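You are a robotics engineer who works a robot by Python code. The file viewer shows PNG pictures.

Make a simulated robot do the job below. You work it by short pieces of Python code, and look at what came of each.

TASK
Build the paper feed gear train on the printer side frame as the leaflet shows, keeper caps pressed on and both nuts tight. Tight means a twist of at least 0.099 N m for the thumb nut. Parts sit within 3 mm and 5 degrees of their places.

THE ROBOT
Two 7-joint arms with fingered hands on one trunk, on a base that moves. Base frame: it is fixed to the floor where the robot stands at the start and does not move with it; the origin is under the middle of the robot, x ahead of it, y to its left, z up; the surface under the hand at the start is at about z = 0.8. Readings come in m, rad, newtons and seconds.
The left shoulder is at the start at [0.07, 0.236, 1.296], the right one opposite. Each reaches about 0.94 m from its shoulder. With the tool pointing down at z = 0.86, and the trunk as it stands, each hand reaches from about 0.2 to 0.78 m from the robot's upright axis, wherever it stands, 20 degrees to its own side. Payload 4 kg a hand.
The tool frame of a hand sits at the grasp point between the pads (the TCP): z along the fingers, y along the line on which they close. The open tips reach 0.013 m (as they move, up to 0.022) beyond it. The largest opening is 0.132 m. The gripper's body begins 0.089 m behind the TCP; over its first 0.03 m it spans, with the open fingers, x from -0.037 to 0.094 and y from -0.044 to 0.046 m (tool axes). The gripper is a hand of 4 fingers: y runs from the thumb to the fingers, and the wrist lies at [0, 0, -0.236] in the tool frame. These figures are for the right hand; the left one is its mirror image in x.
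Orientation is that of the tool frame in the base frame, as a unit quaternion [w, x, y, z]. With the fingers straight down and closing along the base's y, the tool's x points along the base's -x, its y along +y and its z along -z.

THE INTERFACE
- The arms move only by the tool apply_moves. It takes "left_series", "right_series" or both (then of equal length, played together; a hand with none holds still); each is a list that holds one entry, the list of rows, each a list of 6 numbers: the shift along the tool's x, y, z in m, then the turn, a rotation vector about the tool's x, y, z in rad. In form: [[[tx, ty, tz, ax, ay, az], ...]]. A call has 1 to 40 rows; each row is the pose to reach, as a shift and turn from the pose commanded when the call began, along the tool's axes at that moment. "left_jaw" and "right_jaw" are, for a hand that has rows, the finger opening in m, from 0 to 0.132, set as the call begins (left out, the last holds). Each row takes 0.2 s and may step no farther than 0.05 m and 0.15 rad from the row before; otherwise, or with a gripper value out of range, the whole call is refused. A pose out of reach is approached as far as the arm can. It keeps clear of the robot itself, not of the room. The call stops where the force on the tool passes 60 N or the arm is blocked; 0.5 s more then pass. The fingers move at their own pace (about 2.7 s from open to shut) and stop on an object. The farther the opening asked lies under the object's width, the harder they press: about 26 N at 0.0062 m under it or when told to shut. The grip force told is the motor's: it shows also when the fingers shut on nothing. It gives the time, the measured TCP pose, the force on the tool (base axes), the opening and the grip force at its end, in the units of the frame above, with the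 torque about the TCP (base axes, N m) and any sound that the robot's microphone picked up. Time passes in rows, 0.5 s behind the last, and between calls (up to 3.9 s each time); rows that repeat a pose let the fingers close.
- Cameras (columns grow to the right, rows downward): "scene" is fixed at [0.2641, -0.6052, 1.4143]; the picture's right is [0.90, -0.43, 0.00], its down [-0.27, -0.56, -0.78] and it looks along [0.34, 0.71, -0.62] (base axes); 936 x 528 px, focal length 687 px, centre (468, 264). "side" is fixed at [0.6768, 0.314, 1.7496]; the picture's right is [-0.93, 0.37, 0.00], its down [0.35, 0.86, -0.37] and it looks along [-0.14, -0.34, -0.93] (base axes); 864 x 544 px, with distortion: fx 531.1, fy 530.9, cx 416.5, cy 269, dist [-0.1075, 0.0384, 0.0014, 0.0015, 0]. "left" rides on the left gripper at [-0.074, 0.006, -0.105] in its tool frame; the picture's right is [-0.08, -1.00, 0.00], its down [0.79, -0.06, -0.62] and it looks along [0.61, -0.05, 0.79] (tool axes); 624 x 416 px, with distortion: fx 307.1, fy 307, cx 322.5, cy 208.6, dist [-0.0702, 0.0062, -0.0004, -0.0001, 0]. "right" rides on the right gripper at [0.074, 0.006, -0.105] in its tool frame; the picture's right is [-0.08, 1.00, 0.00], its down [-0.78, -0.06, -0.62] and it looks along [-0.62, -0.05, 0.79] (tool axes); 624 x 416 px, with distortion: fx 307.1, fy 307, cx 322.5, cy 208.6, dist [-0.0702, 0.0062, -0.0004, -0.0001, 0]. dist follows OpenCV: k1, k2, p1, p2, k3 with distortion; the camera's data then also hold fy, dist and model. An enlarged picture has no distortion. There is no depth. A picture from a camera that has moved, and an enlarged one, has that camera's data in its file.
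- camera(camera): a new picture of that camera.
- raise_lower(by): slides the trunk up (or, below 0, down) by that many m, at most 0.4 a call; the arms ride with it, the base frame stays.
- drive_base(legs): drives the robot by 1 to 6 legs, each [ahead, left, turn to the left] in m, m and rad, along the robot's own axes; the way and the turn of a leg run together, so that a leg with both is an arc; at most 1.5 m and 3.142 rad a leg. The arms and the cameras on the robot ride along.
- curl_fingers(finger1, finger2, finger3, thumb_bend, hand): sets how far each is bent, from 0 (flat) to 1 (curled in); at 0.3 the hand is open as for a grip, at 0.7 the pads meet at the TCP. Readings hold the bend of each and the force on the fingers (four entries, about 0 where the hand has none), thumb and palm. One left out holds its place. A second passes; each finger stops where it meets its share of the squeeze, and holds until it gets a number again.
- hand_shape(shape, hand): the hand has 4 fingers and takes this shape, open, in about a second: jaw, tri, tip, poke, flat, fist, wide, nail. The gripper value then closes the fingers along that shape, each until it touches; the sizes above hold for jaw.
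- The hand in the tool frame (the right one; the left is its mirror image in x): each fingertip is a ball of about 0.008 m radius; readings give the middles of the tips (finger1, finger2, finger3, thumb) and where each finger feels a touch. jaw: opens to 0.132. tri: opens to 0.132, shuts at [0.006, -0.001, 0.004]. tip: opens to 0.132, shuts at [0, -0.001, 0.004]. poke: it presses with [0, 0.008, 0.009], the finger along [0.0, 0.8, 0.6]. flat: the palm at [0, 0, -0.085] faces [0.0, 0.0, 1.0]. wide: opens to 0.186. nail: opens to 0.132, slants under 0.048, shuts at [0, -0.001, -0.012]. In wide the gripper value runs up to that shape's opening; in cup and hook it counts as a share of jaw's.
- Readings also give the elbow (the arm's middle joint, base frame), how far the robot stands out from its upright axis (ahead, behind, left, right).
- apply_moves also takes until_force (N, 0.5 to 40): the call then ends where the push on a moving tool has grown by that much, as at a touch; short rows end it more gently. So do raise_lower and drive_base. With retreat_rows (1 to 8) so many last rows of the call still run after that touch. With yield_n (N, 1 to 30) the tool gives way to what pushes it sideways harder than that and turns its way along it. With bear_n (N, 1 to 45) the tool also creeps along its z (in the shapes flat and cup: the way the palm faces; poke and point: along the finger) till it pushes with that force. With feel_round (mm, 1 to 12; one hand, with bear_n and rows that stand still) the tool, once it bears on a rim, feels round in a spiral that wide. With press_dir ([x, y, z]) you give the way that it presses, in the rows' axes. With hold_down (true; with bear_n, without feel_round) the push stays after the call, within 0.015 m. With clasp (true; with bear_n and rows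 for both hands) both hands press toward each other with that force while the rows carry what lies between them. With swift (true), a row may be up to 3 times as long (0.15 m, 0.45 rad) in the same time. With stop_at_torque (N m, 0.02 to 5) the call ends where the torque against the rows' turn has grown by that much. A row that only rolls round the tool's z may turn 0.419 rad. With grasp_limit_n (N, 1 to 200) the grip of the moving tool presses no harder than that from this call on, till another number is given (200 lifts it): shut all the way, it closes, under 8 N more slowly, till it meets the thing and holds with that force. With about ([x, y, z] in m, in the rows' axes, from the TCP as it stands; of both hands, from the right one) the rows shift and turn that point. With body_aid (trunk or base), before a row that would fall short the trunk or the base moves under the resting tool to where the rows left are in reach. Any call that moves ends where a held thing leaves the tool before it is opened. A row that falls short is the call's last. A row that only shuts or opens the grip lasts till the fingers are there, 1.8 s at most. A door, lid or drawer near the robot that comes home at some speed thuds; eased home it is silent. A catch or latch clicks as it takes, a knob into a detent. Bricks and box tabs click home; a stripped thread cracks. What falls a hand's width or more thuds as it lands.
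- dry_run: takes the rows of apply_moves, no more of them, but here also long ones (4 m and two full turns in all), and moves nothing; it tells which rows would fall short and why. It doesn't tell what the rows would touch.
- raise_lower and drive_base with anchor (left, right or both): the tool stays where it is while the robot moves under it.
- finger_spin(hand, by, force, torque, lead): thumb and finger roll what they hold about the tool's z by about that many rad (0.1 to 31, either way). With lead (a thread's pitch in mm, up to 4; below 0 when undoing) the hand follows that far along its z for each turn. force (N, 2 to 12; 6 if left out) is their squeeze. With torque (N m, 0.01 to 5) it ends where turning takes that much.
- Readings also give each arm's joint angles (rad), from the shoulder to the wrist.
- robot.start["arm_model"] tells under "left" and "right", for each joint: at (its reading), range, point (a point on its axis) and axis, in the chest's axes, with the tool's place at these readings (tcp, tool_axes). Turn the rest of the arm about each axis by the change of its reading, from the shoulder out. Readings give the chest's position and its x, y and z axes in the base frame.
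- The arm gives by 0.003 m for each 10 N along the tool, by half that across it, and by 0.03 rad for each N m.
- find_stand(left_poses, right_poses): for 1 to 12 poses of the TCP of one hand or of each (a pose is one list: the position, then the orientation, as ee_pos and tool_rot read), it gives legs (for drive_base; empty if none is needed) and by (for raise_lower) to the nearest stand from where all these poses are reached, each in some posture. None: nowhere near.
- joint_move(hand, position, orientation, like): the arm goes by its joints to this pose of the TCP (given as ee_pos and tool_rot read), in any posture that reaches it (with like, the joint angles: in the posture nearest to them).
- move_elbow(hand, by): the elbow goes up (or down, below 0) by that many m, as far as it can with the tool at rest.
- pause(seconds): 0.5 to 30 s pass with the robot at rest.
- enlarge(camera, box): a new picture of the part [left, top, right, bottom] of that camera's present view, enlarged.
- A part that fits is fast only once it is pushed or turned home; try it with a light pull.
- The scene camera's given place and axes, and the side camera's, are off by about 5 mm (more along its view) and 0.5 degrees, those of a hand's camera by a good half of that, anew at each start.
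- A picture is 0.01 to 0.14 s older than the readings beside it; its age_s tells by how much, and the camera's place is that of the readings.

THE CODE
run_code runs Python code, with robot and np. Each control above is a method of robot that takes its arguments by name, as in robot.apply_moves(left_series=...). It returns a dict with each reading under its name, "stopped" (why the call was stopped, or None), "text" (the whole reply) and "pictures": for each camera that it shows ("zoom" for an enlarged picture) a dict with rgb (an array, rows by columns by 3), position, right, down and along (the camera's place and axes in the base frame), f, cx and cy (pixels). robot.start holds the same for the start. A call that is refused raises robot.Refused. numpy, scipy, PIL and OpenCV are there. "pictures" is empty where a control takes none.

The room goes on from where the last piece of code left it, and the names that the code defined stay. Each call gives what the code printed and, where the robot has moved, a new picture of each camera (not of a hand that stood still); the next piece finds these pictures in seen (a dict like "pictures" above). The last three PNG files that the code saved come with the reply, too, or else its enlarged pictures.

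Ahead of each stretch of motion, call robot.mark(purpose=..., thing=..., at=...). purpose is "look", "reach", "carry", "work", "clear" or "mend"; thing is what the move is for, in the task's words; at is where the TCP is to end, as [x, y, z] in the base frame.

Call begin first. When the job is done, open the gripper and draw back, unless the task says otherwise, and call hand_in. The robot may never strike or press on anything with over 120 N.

Request:
begin()

```text
The code runs in /workdir/runs/start0.
clock: 0.0
left_ee_pos: [0.5527, 0.2091, 1.0631]
left_tool_rot: [-0.001, -0.001, 1.0, 0.0]
left_contact_force: [0.7, -0.1, 0.3]
left_ft_torque: [0.0, -0.02, 0.01]
left_opening: 0.132
left_gripper_force: 0.0
left_shape: jaw
left_bend: [0.3, 0.3, 0.3, 0.3]
left_finger forces: [0.0, 0.0, 0.0, 0.0, 0.0, 0.0]
left_fingertips: [[-0.0231, 0.0736, 0.0052], [0.0005, 0.0738, 0.0054], [0.0221, 0.0737, 0.0052], [0.0, -0.0754, 0.0037]]
left_joint angles: [1.958, 0.625, -1.89, 1.686, -1.449, 0.297, -2.112]
left_elbow: [0.3502, 0.415, 1.4014]
right_ee_pos: [0.4424, -0.2011, 1.1229]
right_tool_rot: [-0.001, 0.0, 1.0, 0.0]
right_contact_force: [-0.3, -0.6, 0.5]
right_ft_torque: [-0.01, -0.02, -0.04]
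right_opening: 0.1318
right_gripper_force: 0.0
right_shape: jaw
right_bend: [0.3, 0.3, 0.3, 0.3]
right_finger forces: [0.0, 0.1, 0.0, 0.0, 0.1, 0.1]
right_fingertips: [[0.023, 0.074, 0.0054], [-0.0002, 0.0742, 0.0053], [-0.0231, 0.0749, 0.0044], [0.0, -0.0747, 0.0038]]
right_joint angles: [2.189, 0.763, -1.862, 2.135, -1.461, 0.445, 1.332]
right_elbow: [0.2967, -0.4541, 1.4445]
trunk travel left (down, up): [-0.775, 0.165]
robot x, y, heading: [-0.0022, 0.0001, -0.001]
stands out: [0.653, 0.288, 0.493, 0.528]
chest position: [0.0047, -0.0002, 1.2956]
chest axes: [[1.0, 0.0, -0.0037], [0.0, 1.0, 0.0001], [0.0037, -0.0001, 1.0]]
at 0 s; pictures: scene, right, left, side
```

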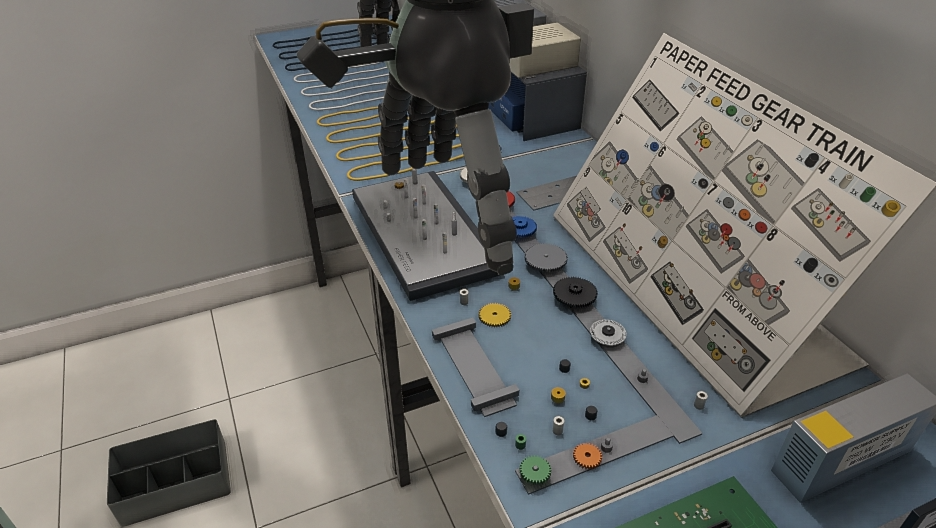

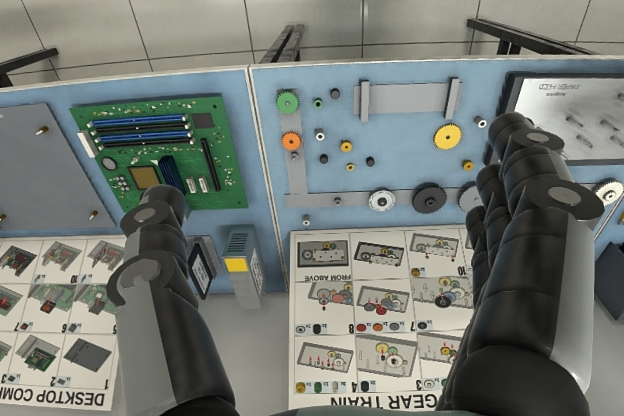

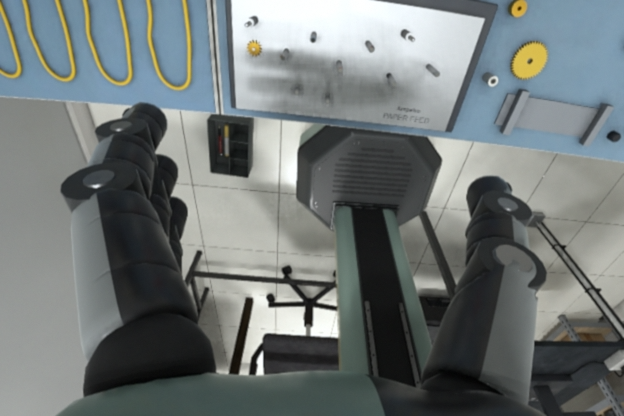

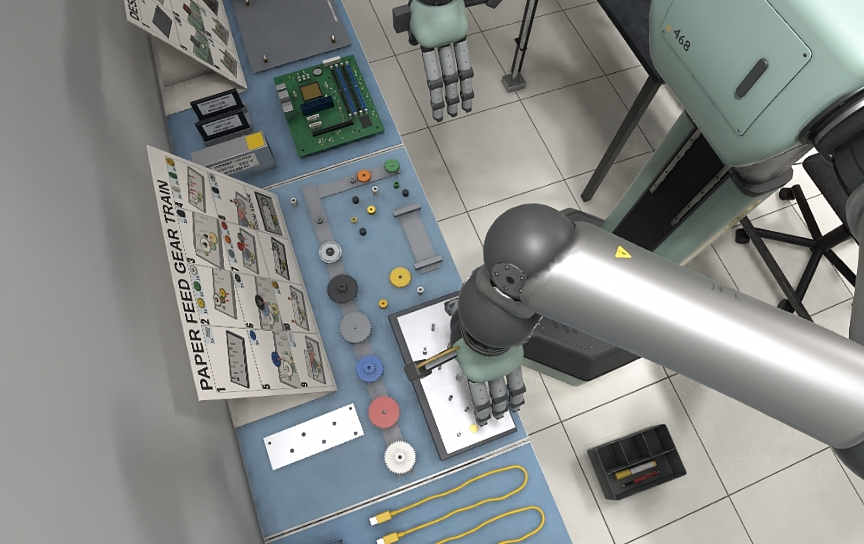

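```python
from PIL import Image
import cv2
def Z(cam,box,name=None):
    r=robot.enlarge(camera=cam,box=box)
    p=r['pictures']['zoom']
    if name: Image.fromarray(p['rgb']).save(name)
    return p
print(robot.start.keys())
p=Z('scene',[540,20,936,420],'a.png'); print(p['rgb'].shape, {k:v for k,v in p.items() if k!='rgb'})
```

```text
dict_keys(['stopped', 'text', 'clock', 'left_ee_pos', 'left_tool_rot', 'left_contact_force', 'left_ft_torque', 'left_opening', 'left_gripper_force', 'left_shape', 'left_bend', 'left_finger forces', 'left_fingertips', 'left_joint angles', 'left_elbow', 'right_ee_pos', 'right_tool_rot', 'right_contact_force', 'right_ft_torque', 'right_opening', 'right_gripper_force', 'right_shape', 'right_bend', 'right_finger forces', 'right_fingertips', 'right_joint angles', 'right_elbow', 'trunk travel left (down, up)', 'robot x, y, heading', 'stands out', 'chest position', 'chest axes', 'pictures', 'arm_model'])
(528, 936, 3) {'position': array([ 0.2641, -0.6052,  1.4143]), 'right': array([ 0.903 , -0.4296,  0.    ]), 'down': array([-0.268 , -0.5635, -0.7815]), 'along': array([ 0.3357,  0.7057, -0.624 ]), 'f': 907.0, 'cx': 318.2, 'cy': 322.1, 'age_s': 0.088}
at 0 s; pictures: a.png
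```

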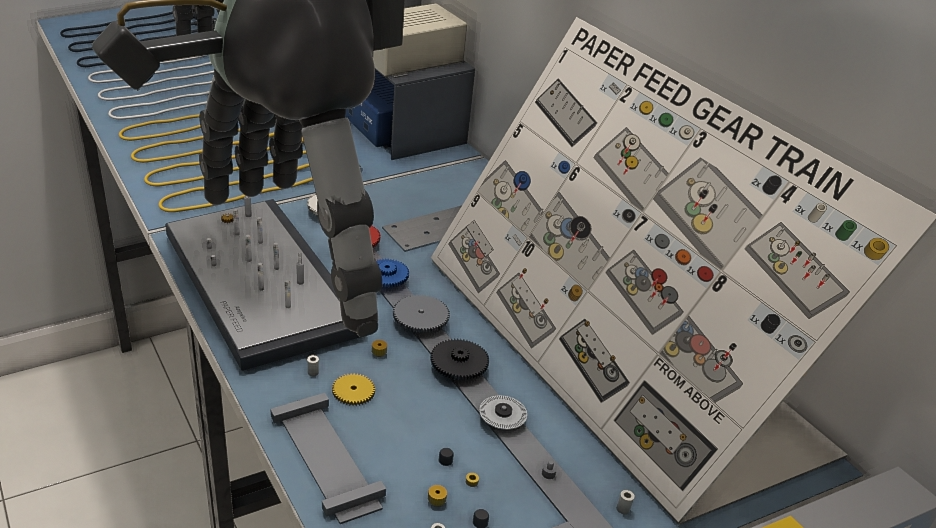

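```python
def ray(p,u,v):
    d=np.array(p['along'])+(u-p['cx'])/p['f']*np.array(p['right'])+(v-p['cy'])/p.get('fy',p['f'])*np.array(p['down'])
    return d/np.linalg.norm(d)
def proj(p,X):
    X=np.asarray(X,float)-np.array(p['position'])
    z=X@np.array(p['along'])
    return np.stack([p['cx']+p['f']*(X@np.array(p['right']))/z,p['cy']+p['f']*(X@np.array(p['down']))/z],-1)
S0=robot.start['pictures']
for k in S0: print(k,{a:b for a,b in S0[k].items() if a!='rgb'})
# leaflet corners in the scene picture
cs=np.float32([[665,33],[937,181],[742,415],[555,216]])
W,H=2000,1500
Hm=cv2.getPerspectiveTransform(np.float32([[0,0],[W,0],[W,H],[0,H]]),cs)
out=np.zeros((H,W,3),np.uint8)
sc=S0['scene']
uu,vv=np.meshgrid(np.arange(W),np.arange(H))
q=np.stack([uu,vv,np.ones_like(uu)],-1)@Hm.T
su=q[...,0]/q[...,2]; sv=q[...,1]/q[...,2]
for y0 in range(30,420,80):
  for x0 in range(550,936,140):
    x0=min(x0,936-156)
    m=(su>=x0+2)&(su<x0+154)&(sv>=y0+2)&(sv<y0+86)
    if m.sum()==0: continue
    p=Z('scene',[x0,y0,x0+156,y0+88])
    k=p['f']/sc['f']
    mu=((su-sc['cx'])*k+p['cx']).astype(np.float32); mv=((sv-sc['cy'])*k+p['cy']).astype(np.float32)
    w=cv2.remap(p['rgb'],mu,mv,cv2.INTER_CUBIC)
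    out[m]=w[m]
print({k:v for k,v in p.items() if k!='rgb'})
leaf=out
Image.fromarray(out).save('leaf.png')
```

```text
scene {'position': array([ 0.2641, -0.6052,  1.4143]), 'right': array([ 0.903 , -0.4296,  0.    ]), 'down': array([-0.268 , -0.5635, -0.7815]), 'along': array([ 0.3357,  0.7057, -0.624 ]), 'f': 687.1, 'cx': 468.0, 'cy': 264.0, 'age_s': 0.088}
right {'position': array([ 0.3676, -0.1944,  1.2287]), 'right': array([ 7.630e-02,  9.971e-01, -3.000e-04]), 'down': array([ 0.7858, -0.06  ,  0.6155]), 'along': array([ 0.6138, -0.0472, -0.7881]), 'f': 307.1, 'cx': 322.5, 'cy': 208.6, 'fy': 307.0, 'dist': array([-0.0702,  0.0062, -0.0004, -0.0001,  0.    ]), 'model': 'radial', 'age_s': 0.03}
left {'position': array([0.6268, 0.2139, 1.1681]), 'right': array([ 7.82e-02, -9.97e-01,  9.00e-04]), 'down': array([-0.784 , -0.0609,  0.6178]), 'along': array([-0.6159, -0.049 , -0.7864]), 'f': 307.1, 'cx': 322.5, 'cy': 208.6, 'fy': 307.0, 'dist': array([-0.0702,  0.0062, -0.0004, -0.0001,  0.    ]), 'model': 'radial', 'age_s': 0.043}
side {'position': array([0.6768, 0.314 , 1.7496]), 'right': array([-0.9271,  0.3749,  0.    ]), 'down': array([ 0.3487,  0.8625, -0.3667]), 'along': array([-0.1375, -0.34  , -0.9303]), 'f': 531.1, 'cx': 416.5, 'cy': 269.0, 'fy': 530.9, 'dist': array([-0.1075,  0.0384,  0.0014,  0.0015,  0.    ]), 'model': 'radial', 'age_s': 0.066}
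{'position': array([ 0.2641, -0.6052,  1.4143]), 'right': array([ 0.903 , -0.4296,  0.    ]), 'down': array([-0.268 , -0.5635, -0.7815]), 'along': array([ 0.3357,  0.7057, -0.624 ]), 'f': 4122.7, 'cx': -1872.0, 'cy': -516.0, 'age_s': 0.088}
at 0 s; pictures: leaf.png
```

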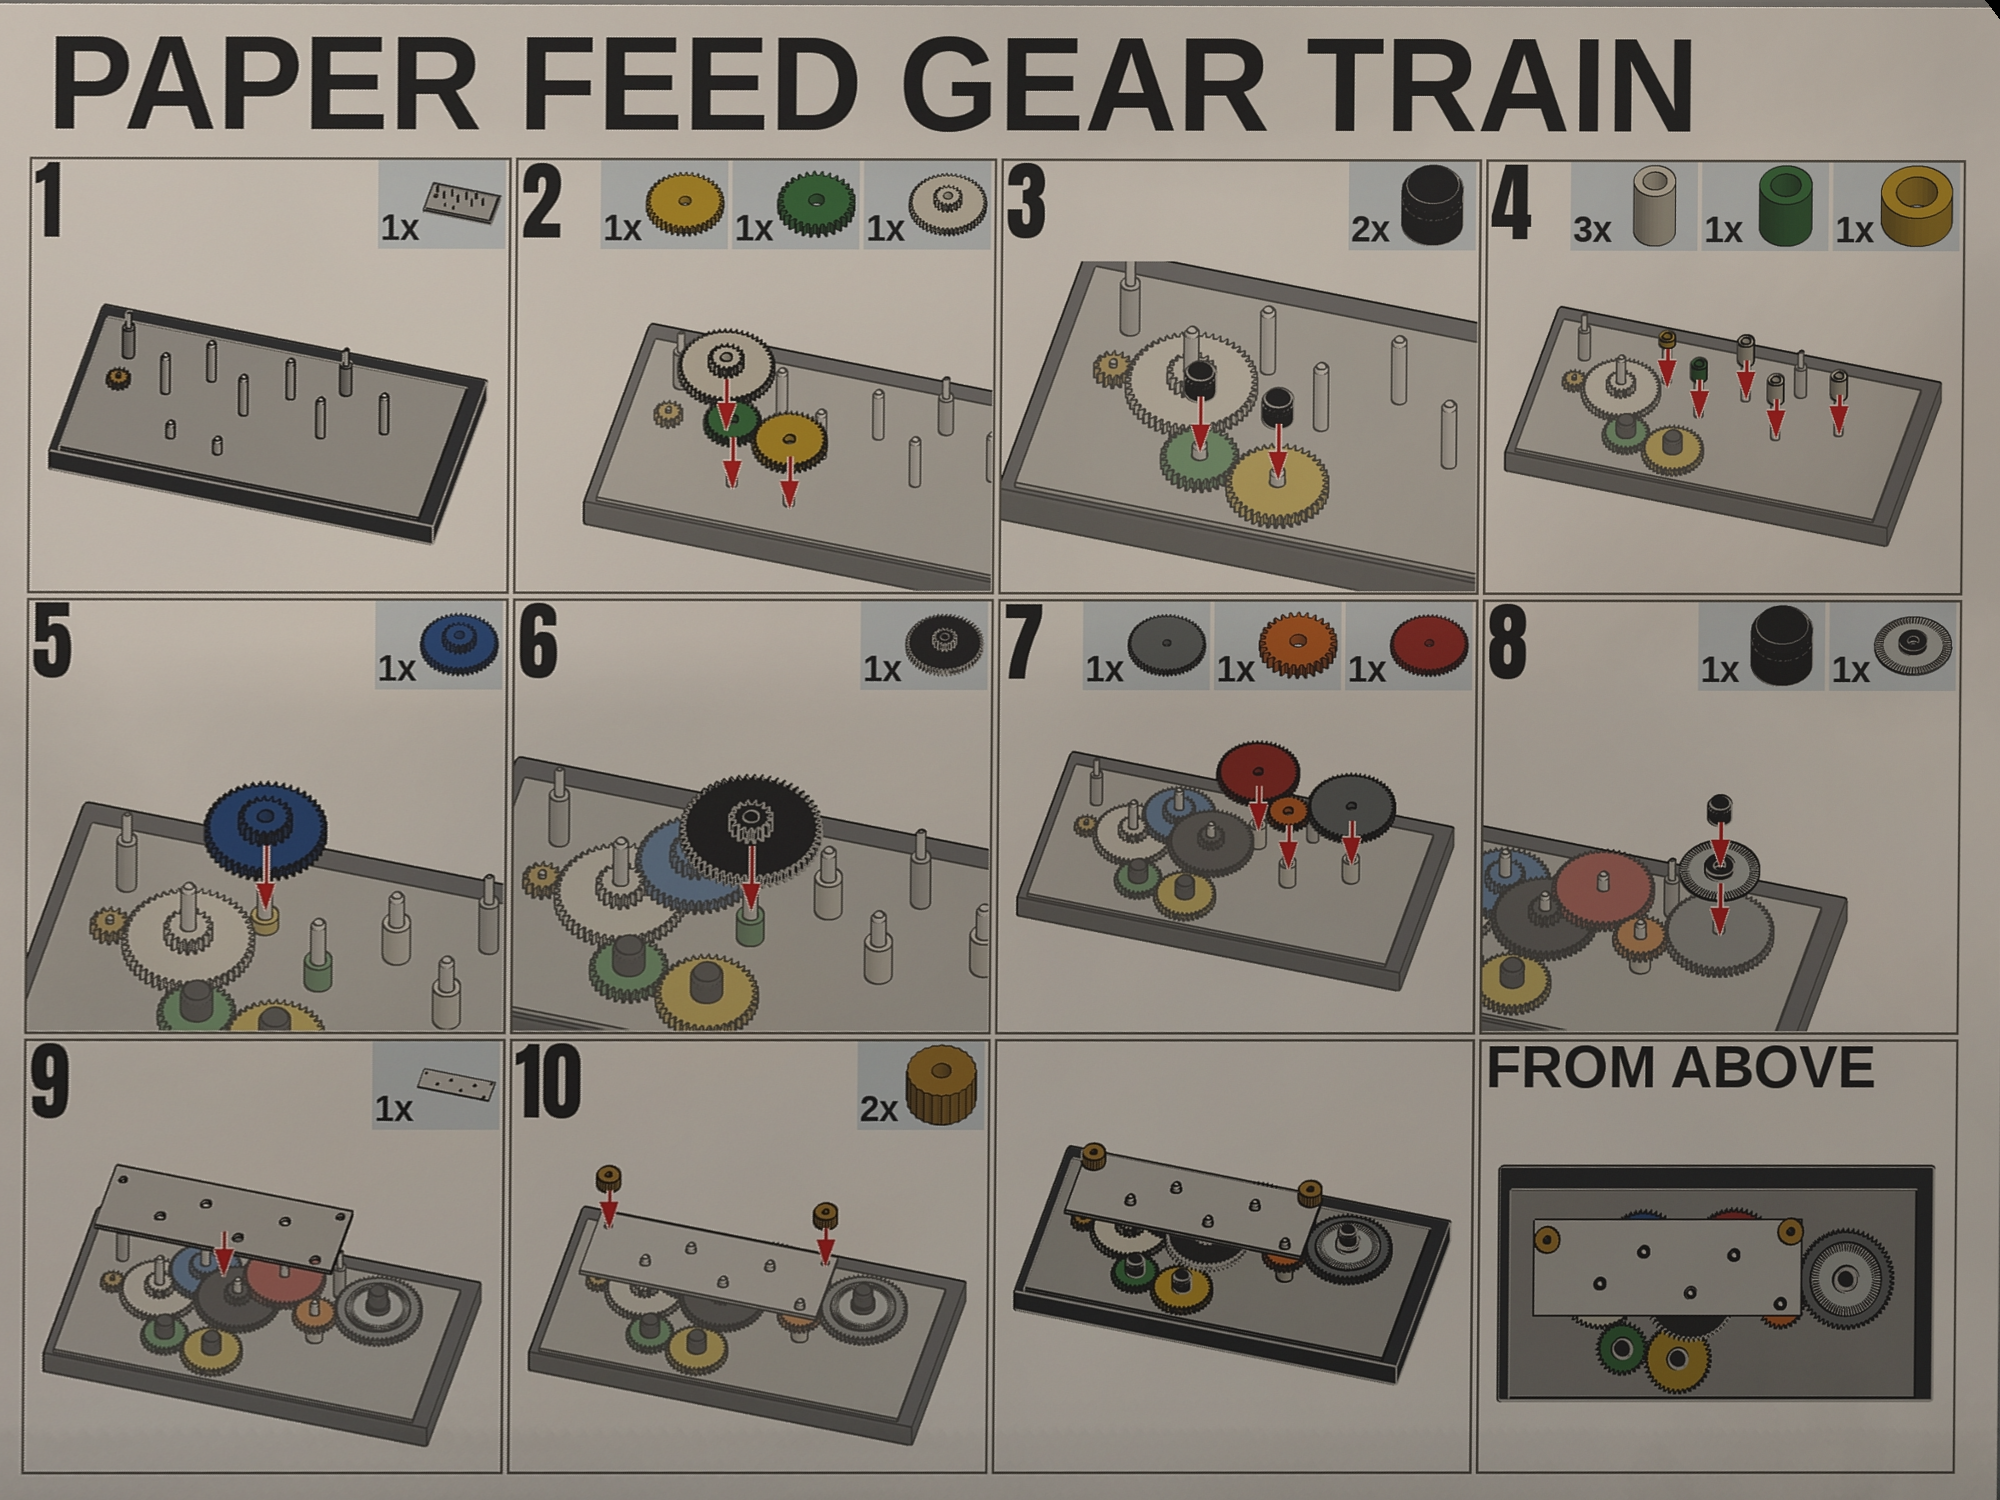

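```python
def mosaic(cam,box,k=6):
    # undistorted, k-times enlarged mosaic of a box (given in undistorted pixel coords of the camera)
    base=robot.camera(camera=cam)['pictures'][cam]
    h,w=base['rgb'].shape[:2]
    f=base['f']*k
    cx=(base['cx']-box[0])*k; cy=(base['cy']-box[1])*k
    W=int((box[2]-box[0])*k); H=int((box[3]-box[1])*k)
    out=np.zeros((H,W,3),np.uint8); best=np.full((H,W),-1.0)
    uu,vv=np.meshgrid(np.arange(W,dtype=np.float32),np.arange(H,dtype=np.float32))
    xn=(uu-cx)/f; yn=(vv-cy)/f
    tw,th=w/k,h/k
    nx=int(np.ceil((box[2]-box[0]+10)/(tw*0.85))); ny=int(np.ceil((box[3]-box[1]+10)/(th*0.85)))
    for j in range(ny):
        for i in range(nx):
            x0=box[0]-5+i*tw*0.85; y0=box[1]-5+j*th*0.85
            x0=max(0,min(x0,w-tw)); y0=max(0,min(y0,h-th))
            p=Z(cam,[float(x0),float(y0),float(x0+tw),float(y0+th)])
            R0=np.stack([base['right'],base['down'],base['along']]); R1=np.stack([p['right'],p['down'],p['along']])
            M=R1@R0.T
            a=M[0,0]*xn+M[0,1]*yn+M[0,2]; b=M[1,0]*xn+M[1,1]*yn+M[1,2]; c=M[2,0]*xn+M[2,1]*yn+M[2,2]
            mu=(p['cx']+p['f']*a/c).astype(np.float32); mv=(p['cy']+p.get('fy',p['f'])*b/c).astype(np.float32)
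            hh,ww=p['rgb'].shape[:2]
            sc=np.minimum(np.minimum(mu,ww-1-mu),np.minimum(mv,hh-1-mv))
            m=(sc>best)&(sc>=0)
            if m.any():
                wv=cv2.remap(p['rgb'],mu,mv,cv2.INTER_LINEAR)
                out[m]=wv[m]; best[m]=sc[m]
    return dict(rgb=out,position=base['position'],right=base['right'],down=base['down'],along=base['along'],f=f,cx=cx,cy=cy)
def save(p,name):
    Image.fromarray(p['rgb'] if isinstance(p,dict) else p).save(name)
p=Z('side',[250,150,394,241]); print({k:v for k,v in p.items() if k!='rgb'})
Ms=mosaic('scene',[340,150,720,500]); save(Ms,'ms.png')
Md=mosaic('side',[250,140,540,490]); save(Md,'md.png')
```

```text
{'position': array([0.6768, 0.314 , 1.7496]), 'right': array([-0.9271,  0.3749,  0.    ]), 'down': array([ 0.3487,  0.8625, -0.3667]), 'along': array([-0.1375, -0.34  , -0.9303]), 'f': 3101.8, 'cx': 992.9, 'cy': 707.8, 'age_s': 0.066}
at 0 s; pictures: none, as the robot has not moved
```

View /workdir/runs/start0/ms.png

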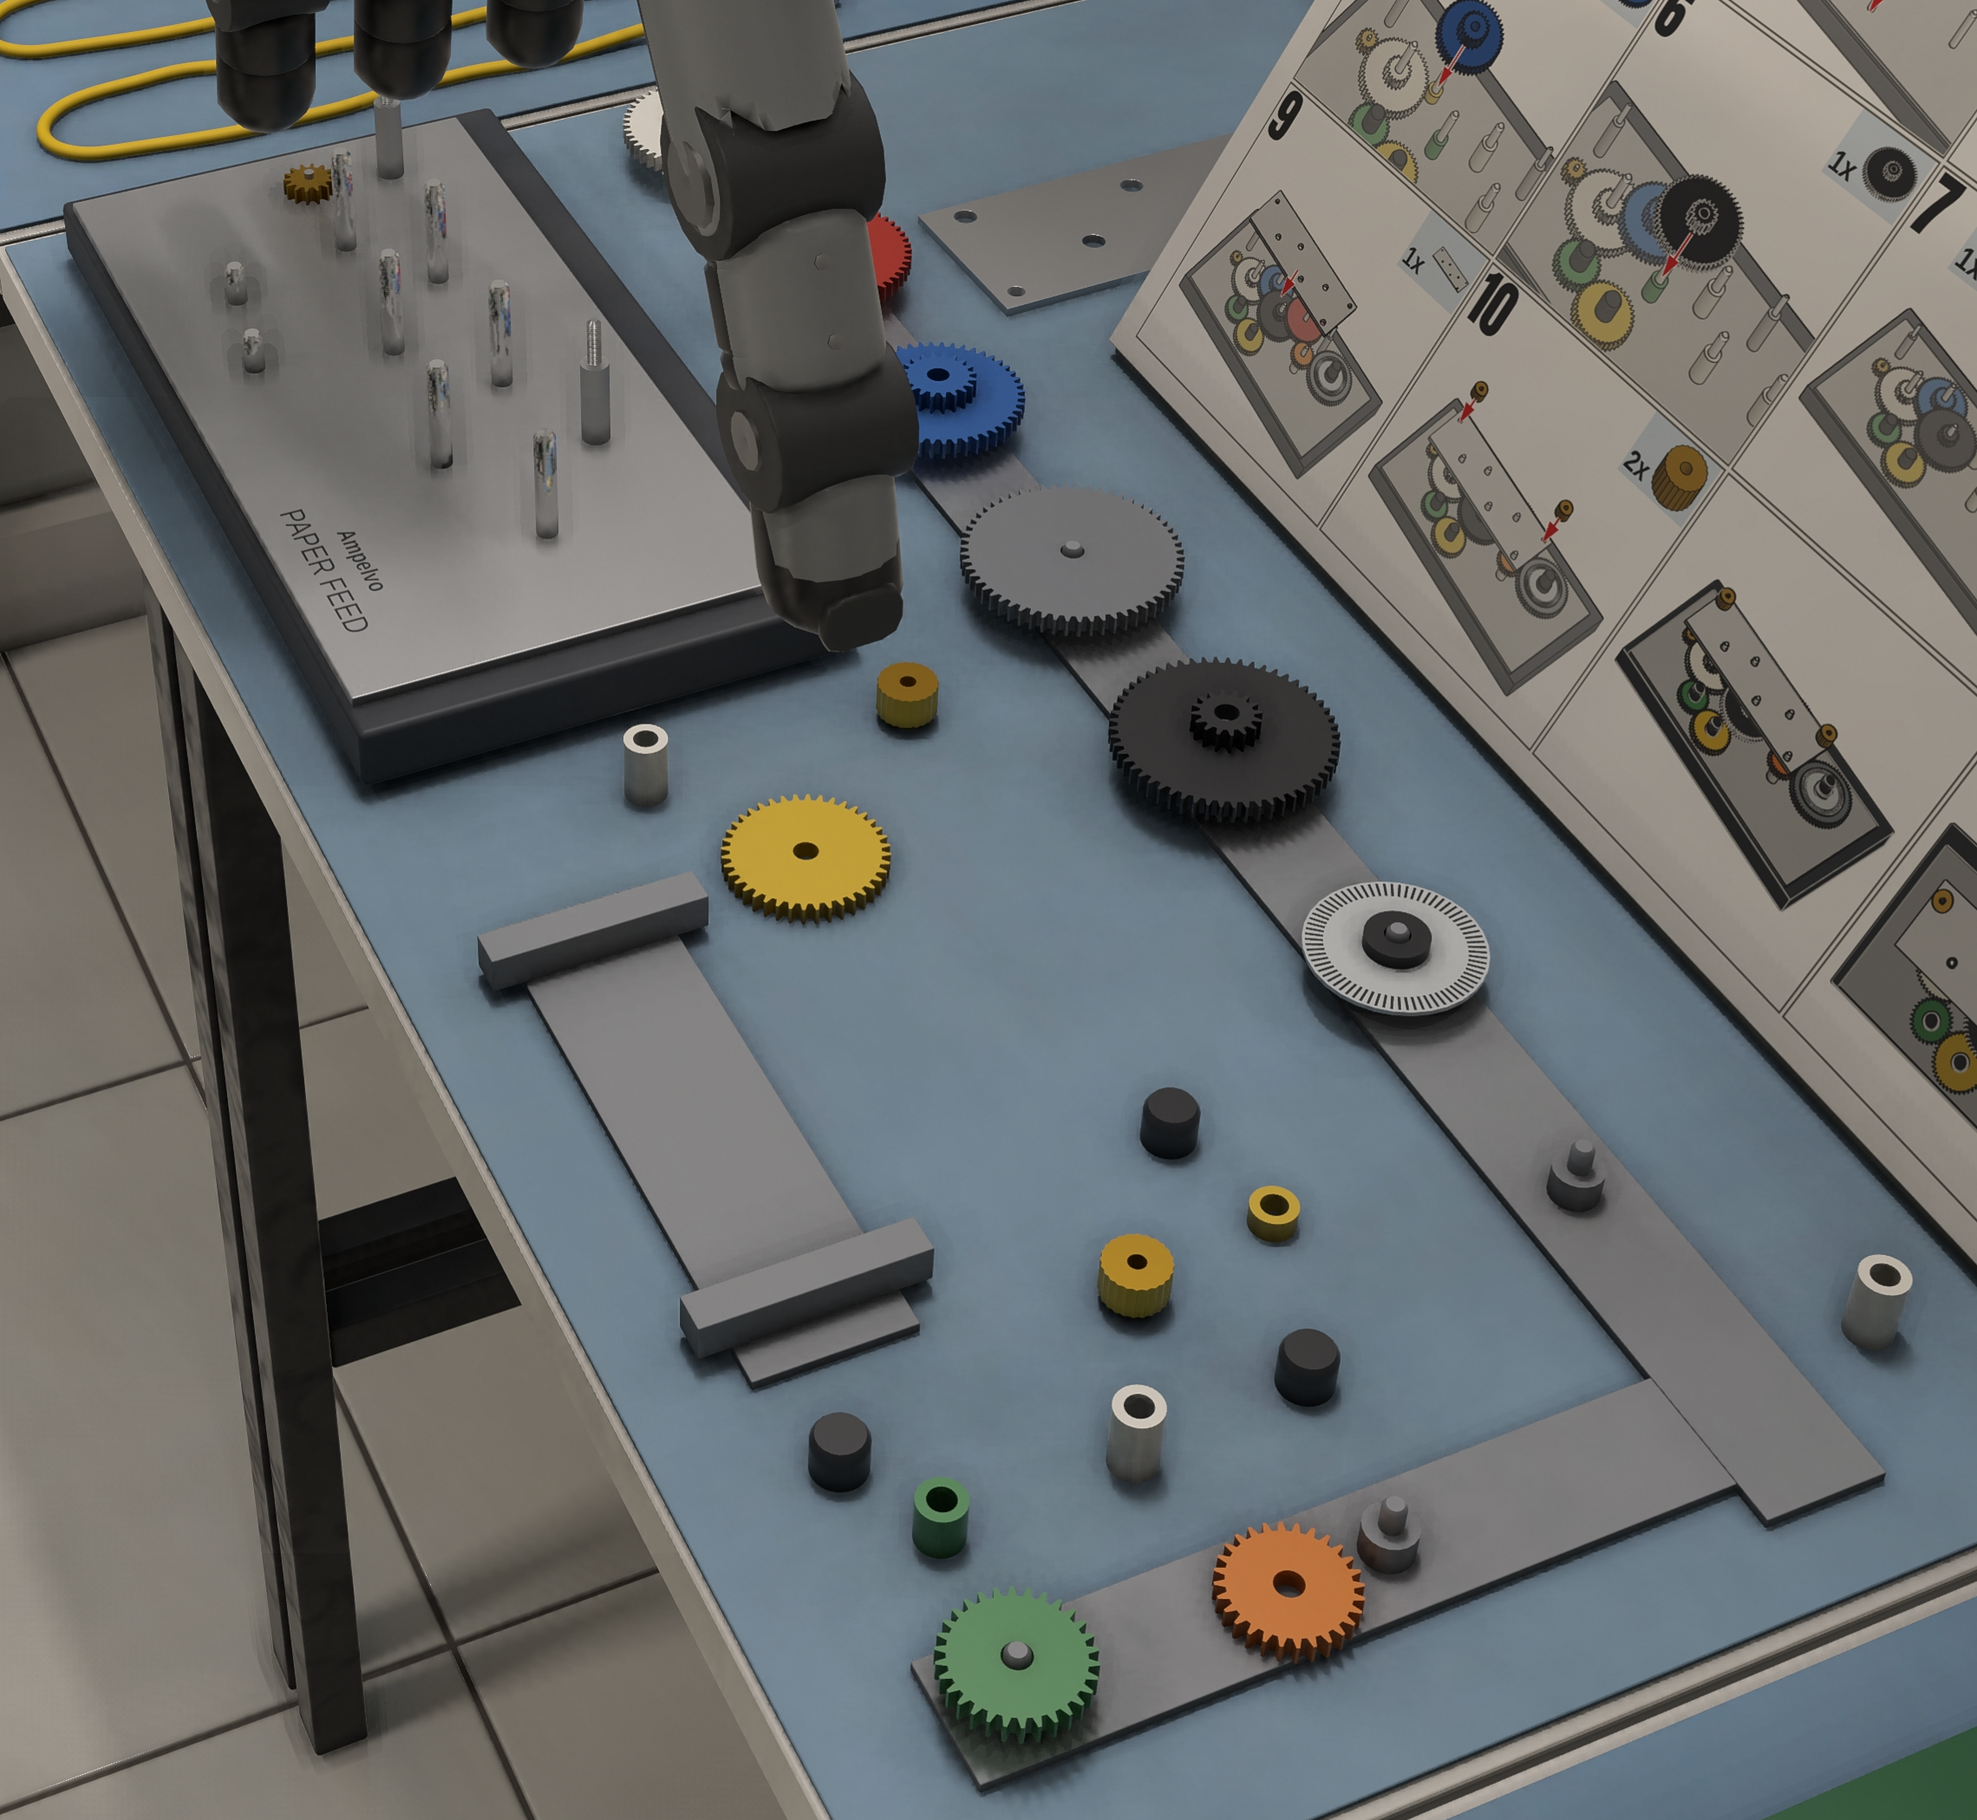

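View /workdir/runs/start0/md.png

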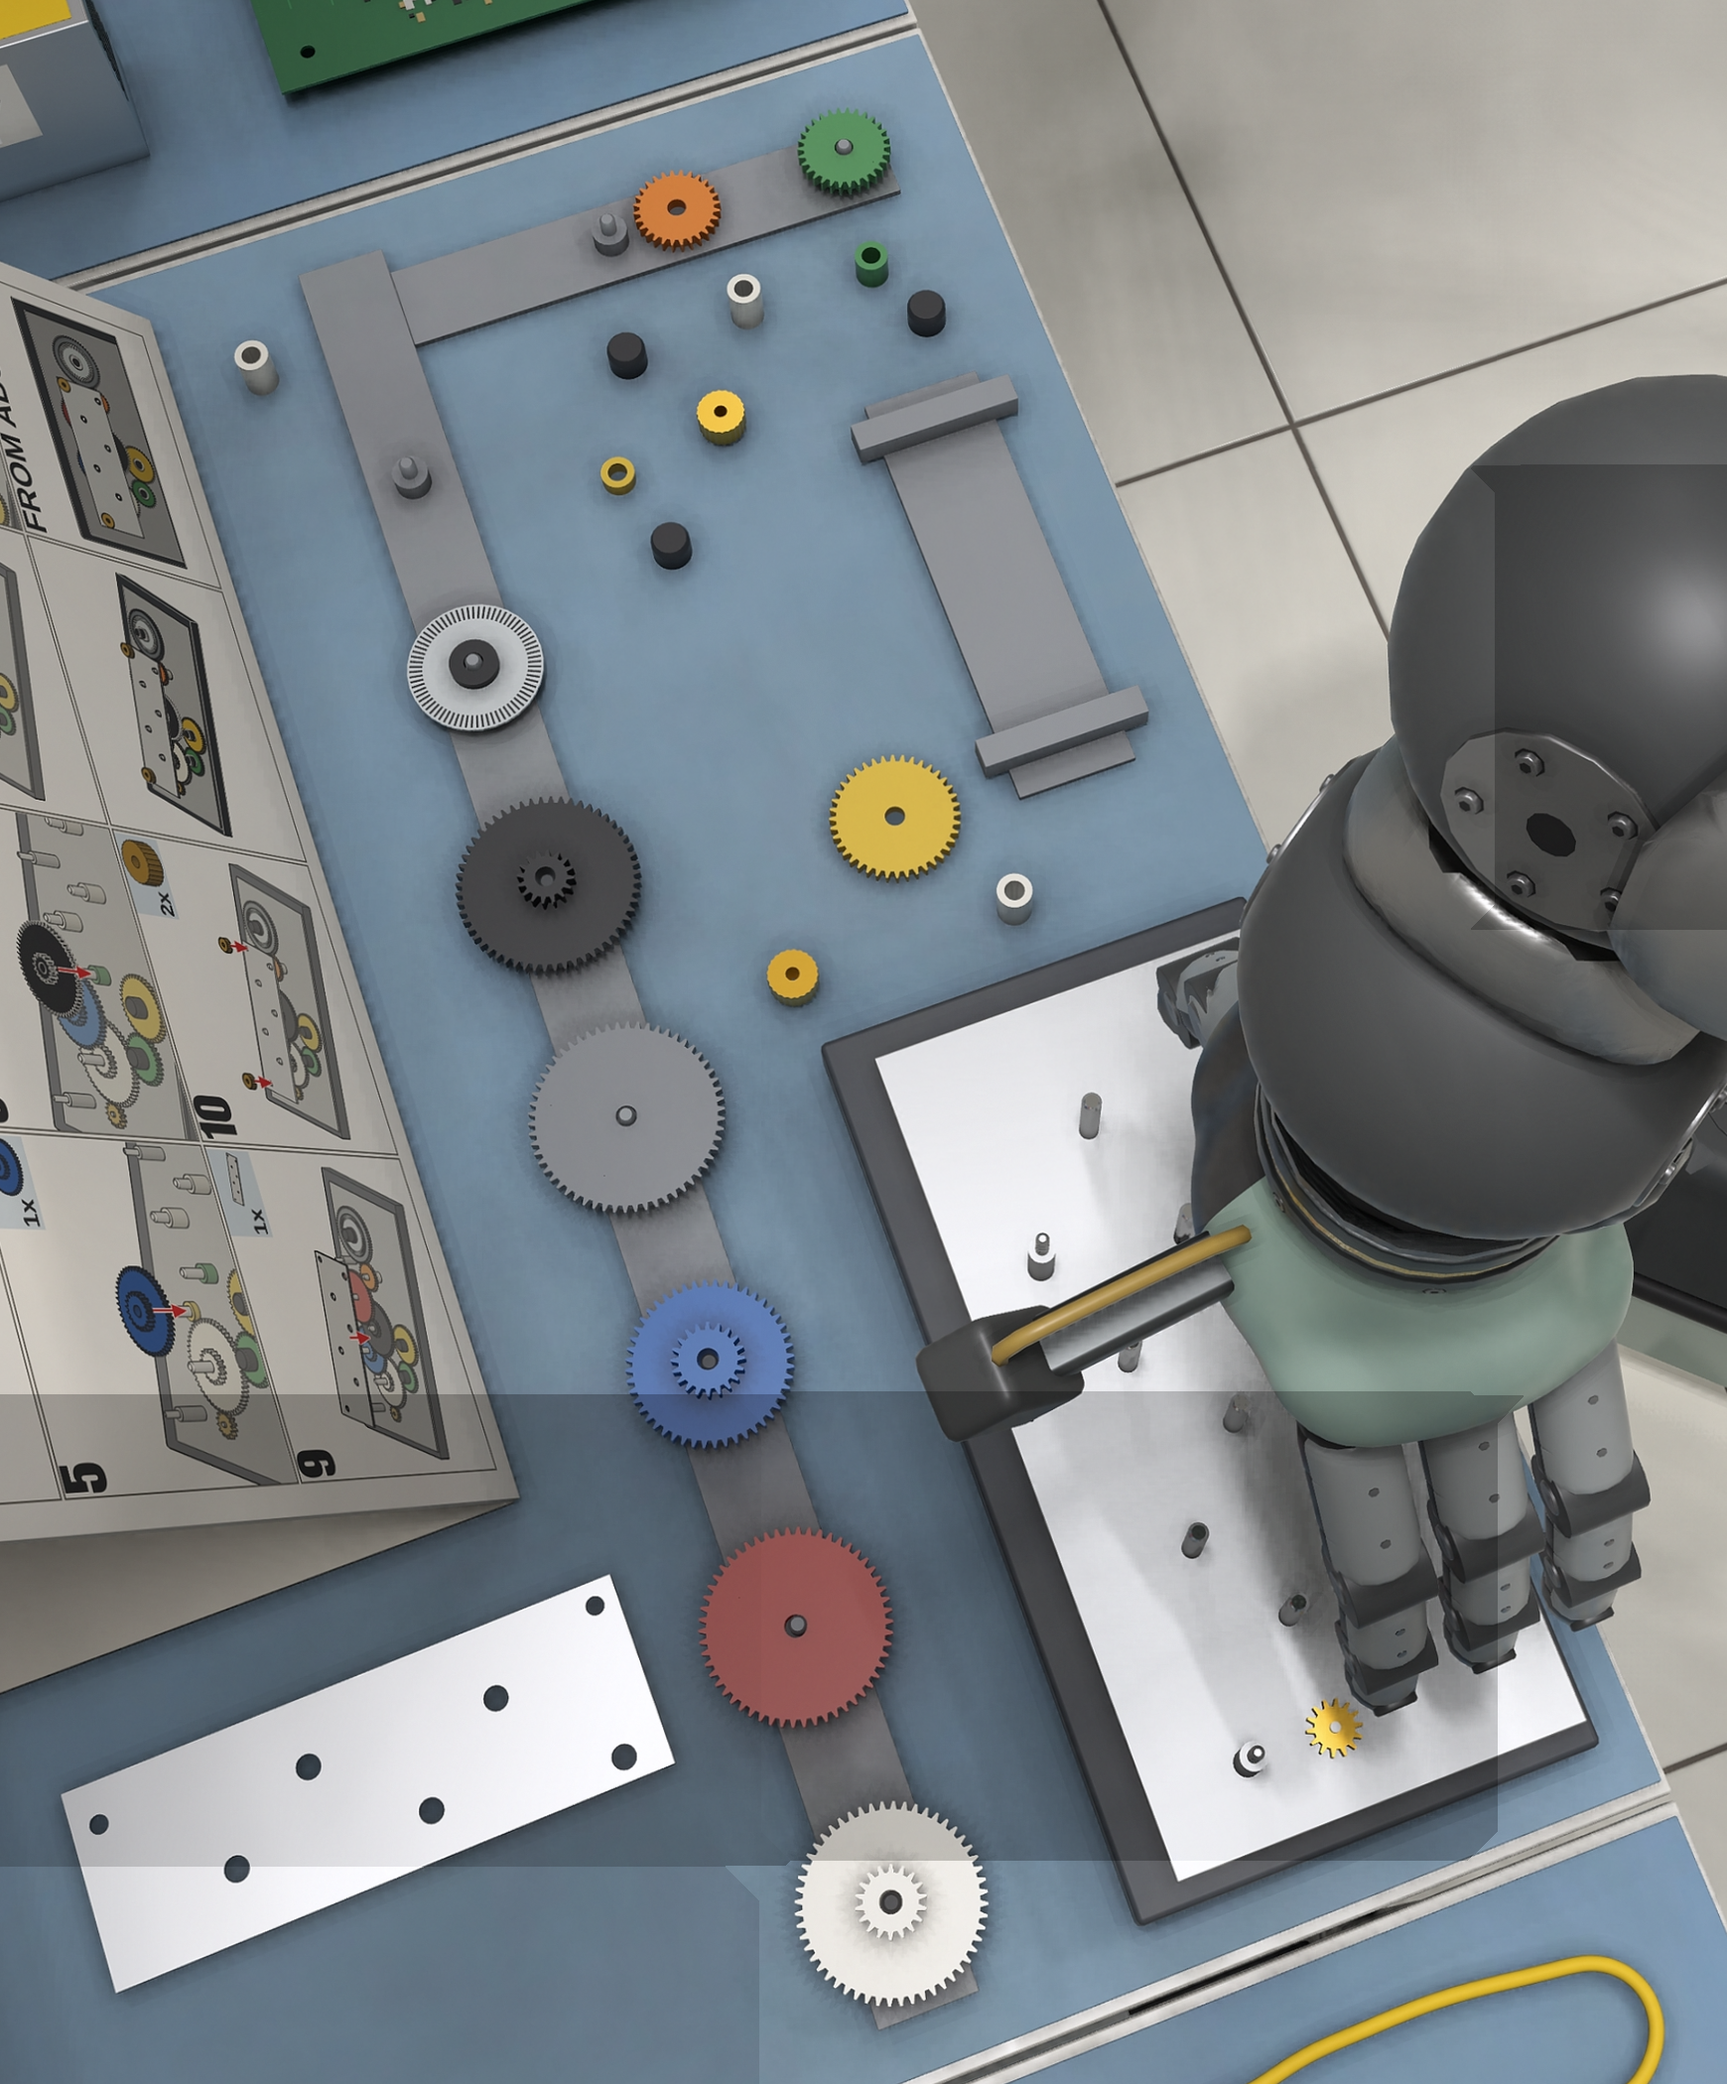

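```python
Mr=mosaic('right',[255,40,640,250],k=5); save(Mr,'mr.png')
Ml=mosaic('left',[210,-15,640,160],k=4.5); save(Ml,'ml.png')
print(robot.start['arm_model'])
```

```text
{'left': {'at': [1.95826, 0.62465, -1.89019, 1.68616, -1.44827, 0.2974, -2.1115], 'range': [[-1.15192, 2.96706], [-0.40143, 2.56563], [-2.56563, 2.56563], [0.03491, 2.51327], [-1.46608, 1.46608], [-2.00713, 2.00713], [-3.00197, 3.00197]], 'point': [[0.0653, 0.1623, 0.0005], [0.0653, 0.2356, 0.0005], [0.1434, 0.2965, 0.0327], [0.3456, 0.4146, 0.1054], [0.5233, 0.1968, 0.0829], [0.5435, 0.2087, 0.008], [0.5438, 0.2087, -0.047]], 'axis': [[0.0, -1.0, 0.0001], [-0.3812, 0.0001, 0.9245], [-0.7499, -0.5848, -0.3091], [0.1921, 0.2546, -0.9478], [-0.8178, -0.4923, -0.298], [-0.5149, 0.8572, -0.003], [-0.0061, -0.0001, 1.0]], 'slides': [False, False, False, False, False, False, False], 'tcp': [0.5449, 0.2087, -0.2283], 'tool_axes': [[-1.0, -0.0003, -0.0061], [-0.0003, 1.0, 0.0001], [0.0061, 0.0001, -1.0]]}, 'right': {'at': [2.18847, 0.76253, -1.86296, 2.13401, -1.46084, 0.44541, 1.33151], 'range': [[-1.15192, 2.96706], [-0.40143, 2.56563], [-2.56563, 2.56563], [0.03491, 2.51327], [-1.46608, 1.46608], [-2.00713, 2.00713], [-3.00197, 3.00197]], 'point': [[0.0653, -0.1622, 0.0005], [0.0653, -0.2354, 0.0005], [0.1265, -0.3074, 0.0444], [0.2917, -0.4536, 0.1515], [0.3982, -0.193, 0.1379], [0.4315, -0.201, 0.0673], [0.4319, -0.201, 0.0123]], 'axis': [[0.0, -1.0, 0.0001], [0.5821, 0.0, -0.8131], [0.588, -0.6907, 0.4209], [-0.3957, 0.2083, 0.8945], [0.8739, -0.2142, 0.4364], [0.2374, 0.9714, 0.0015], [0.0064, 0.0, -1.0]], 'slides': [False, False, False, False, False, False, False], 'tcp': [0.433, -0.201, -0.169], 'tool_axes': [[-1.0, 0.0003, -0.0064], [0.0003, 1.0, 0.0], [0.0064, 0.0, -1.0]]}}
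at 0 s; pictures: mr.png, ml.png
```

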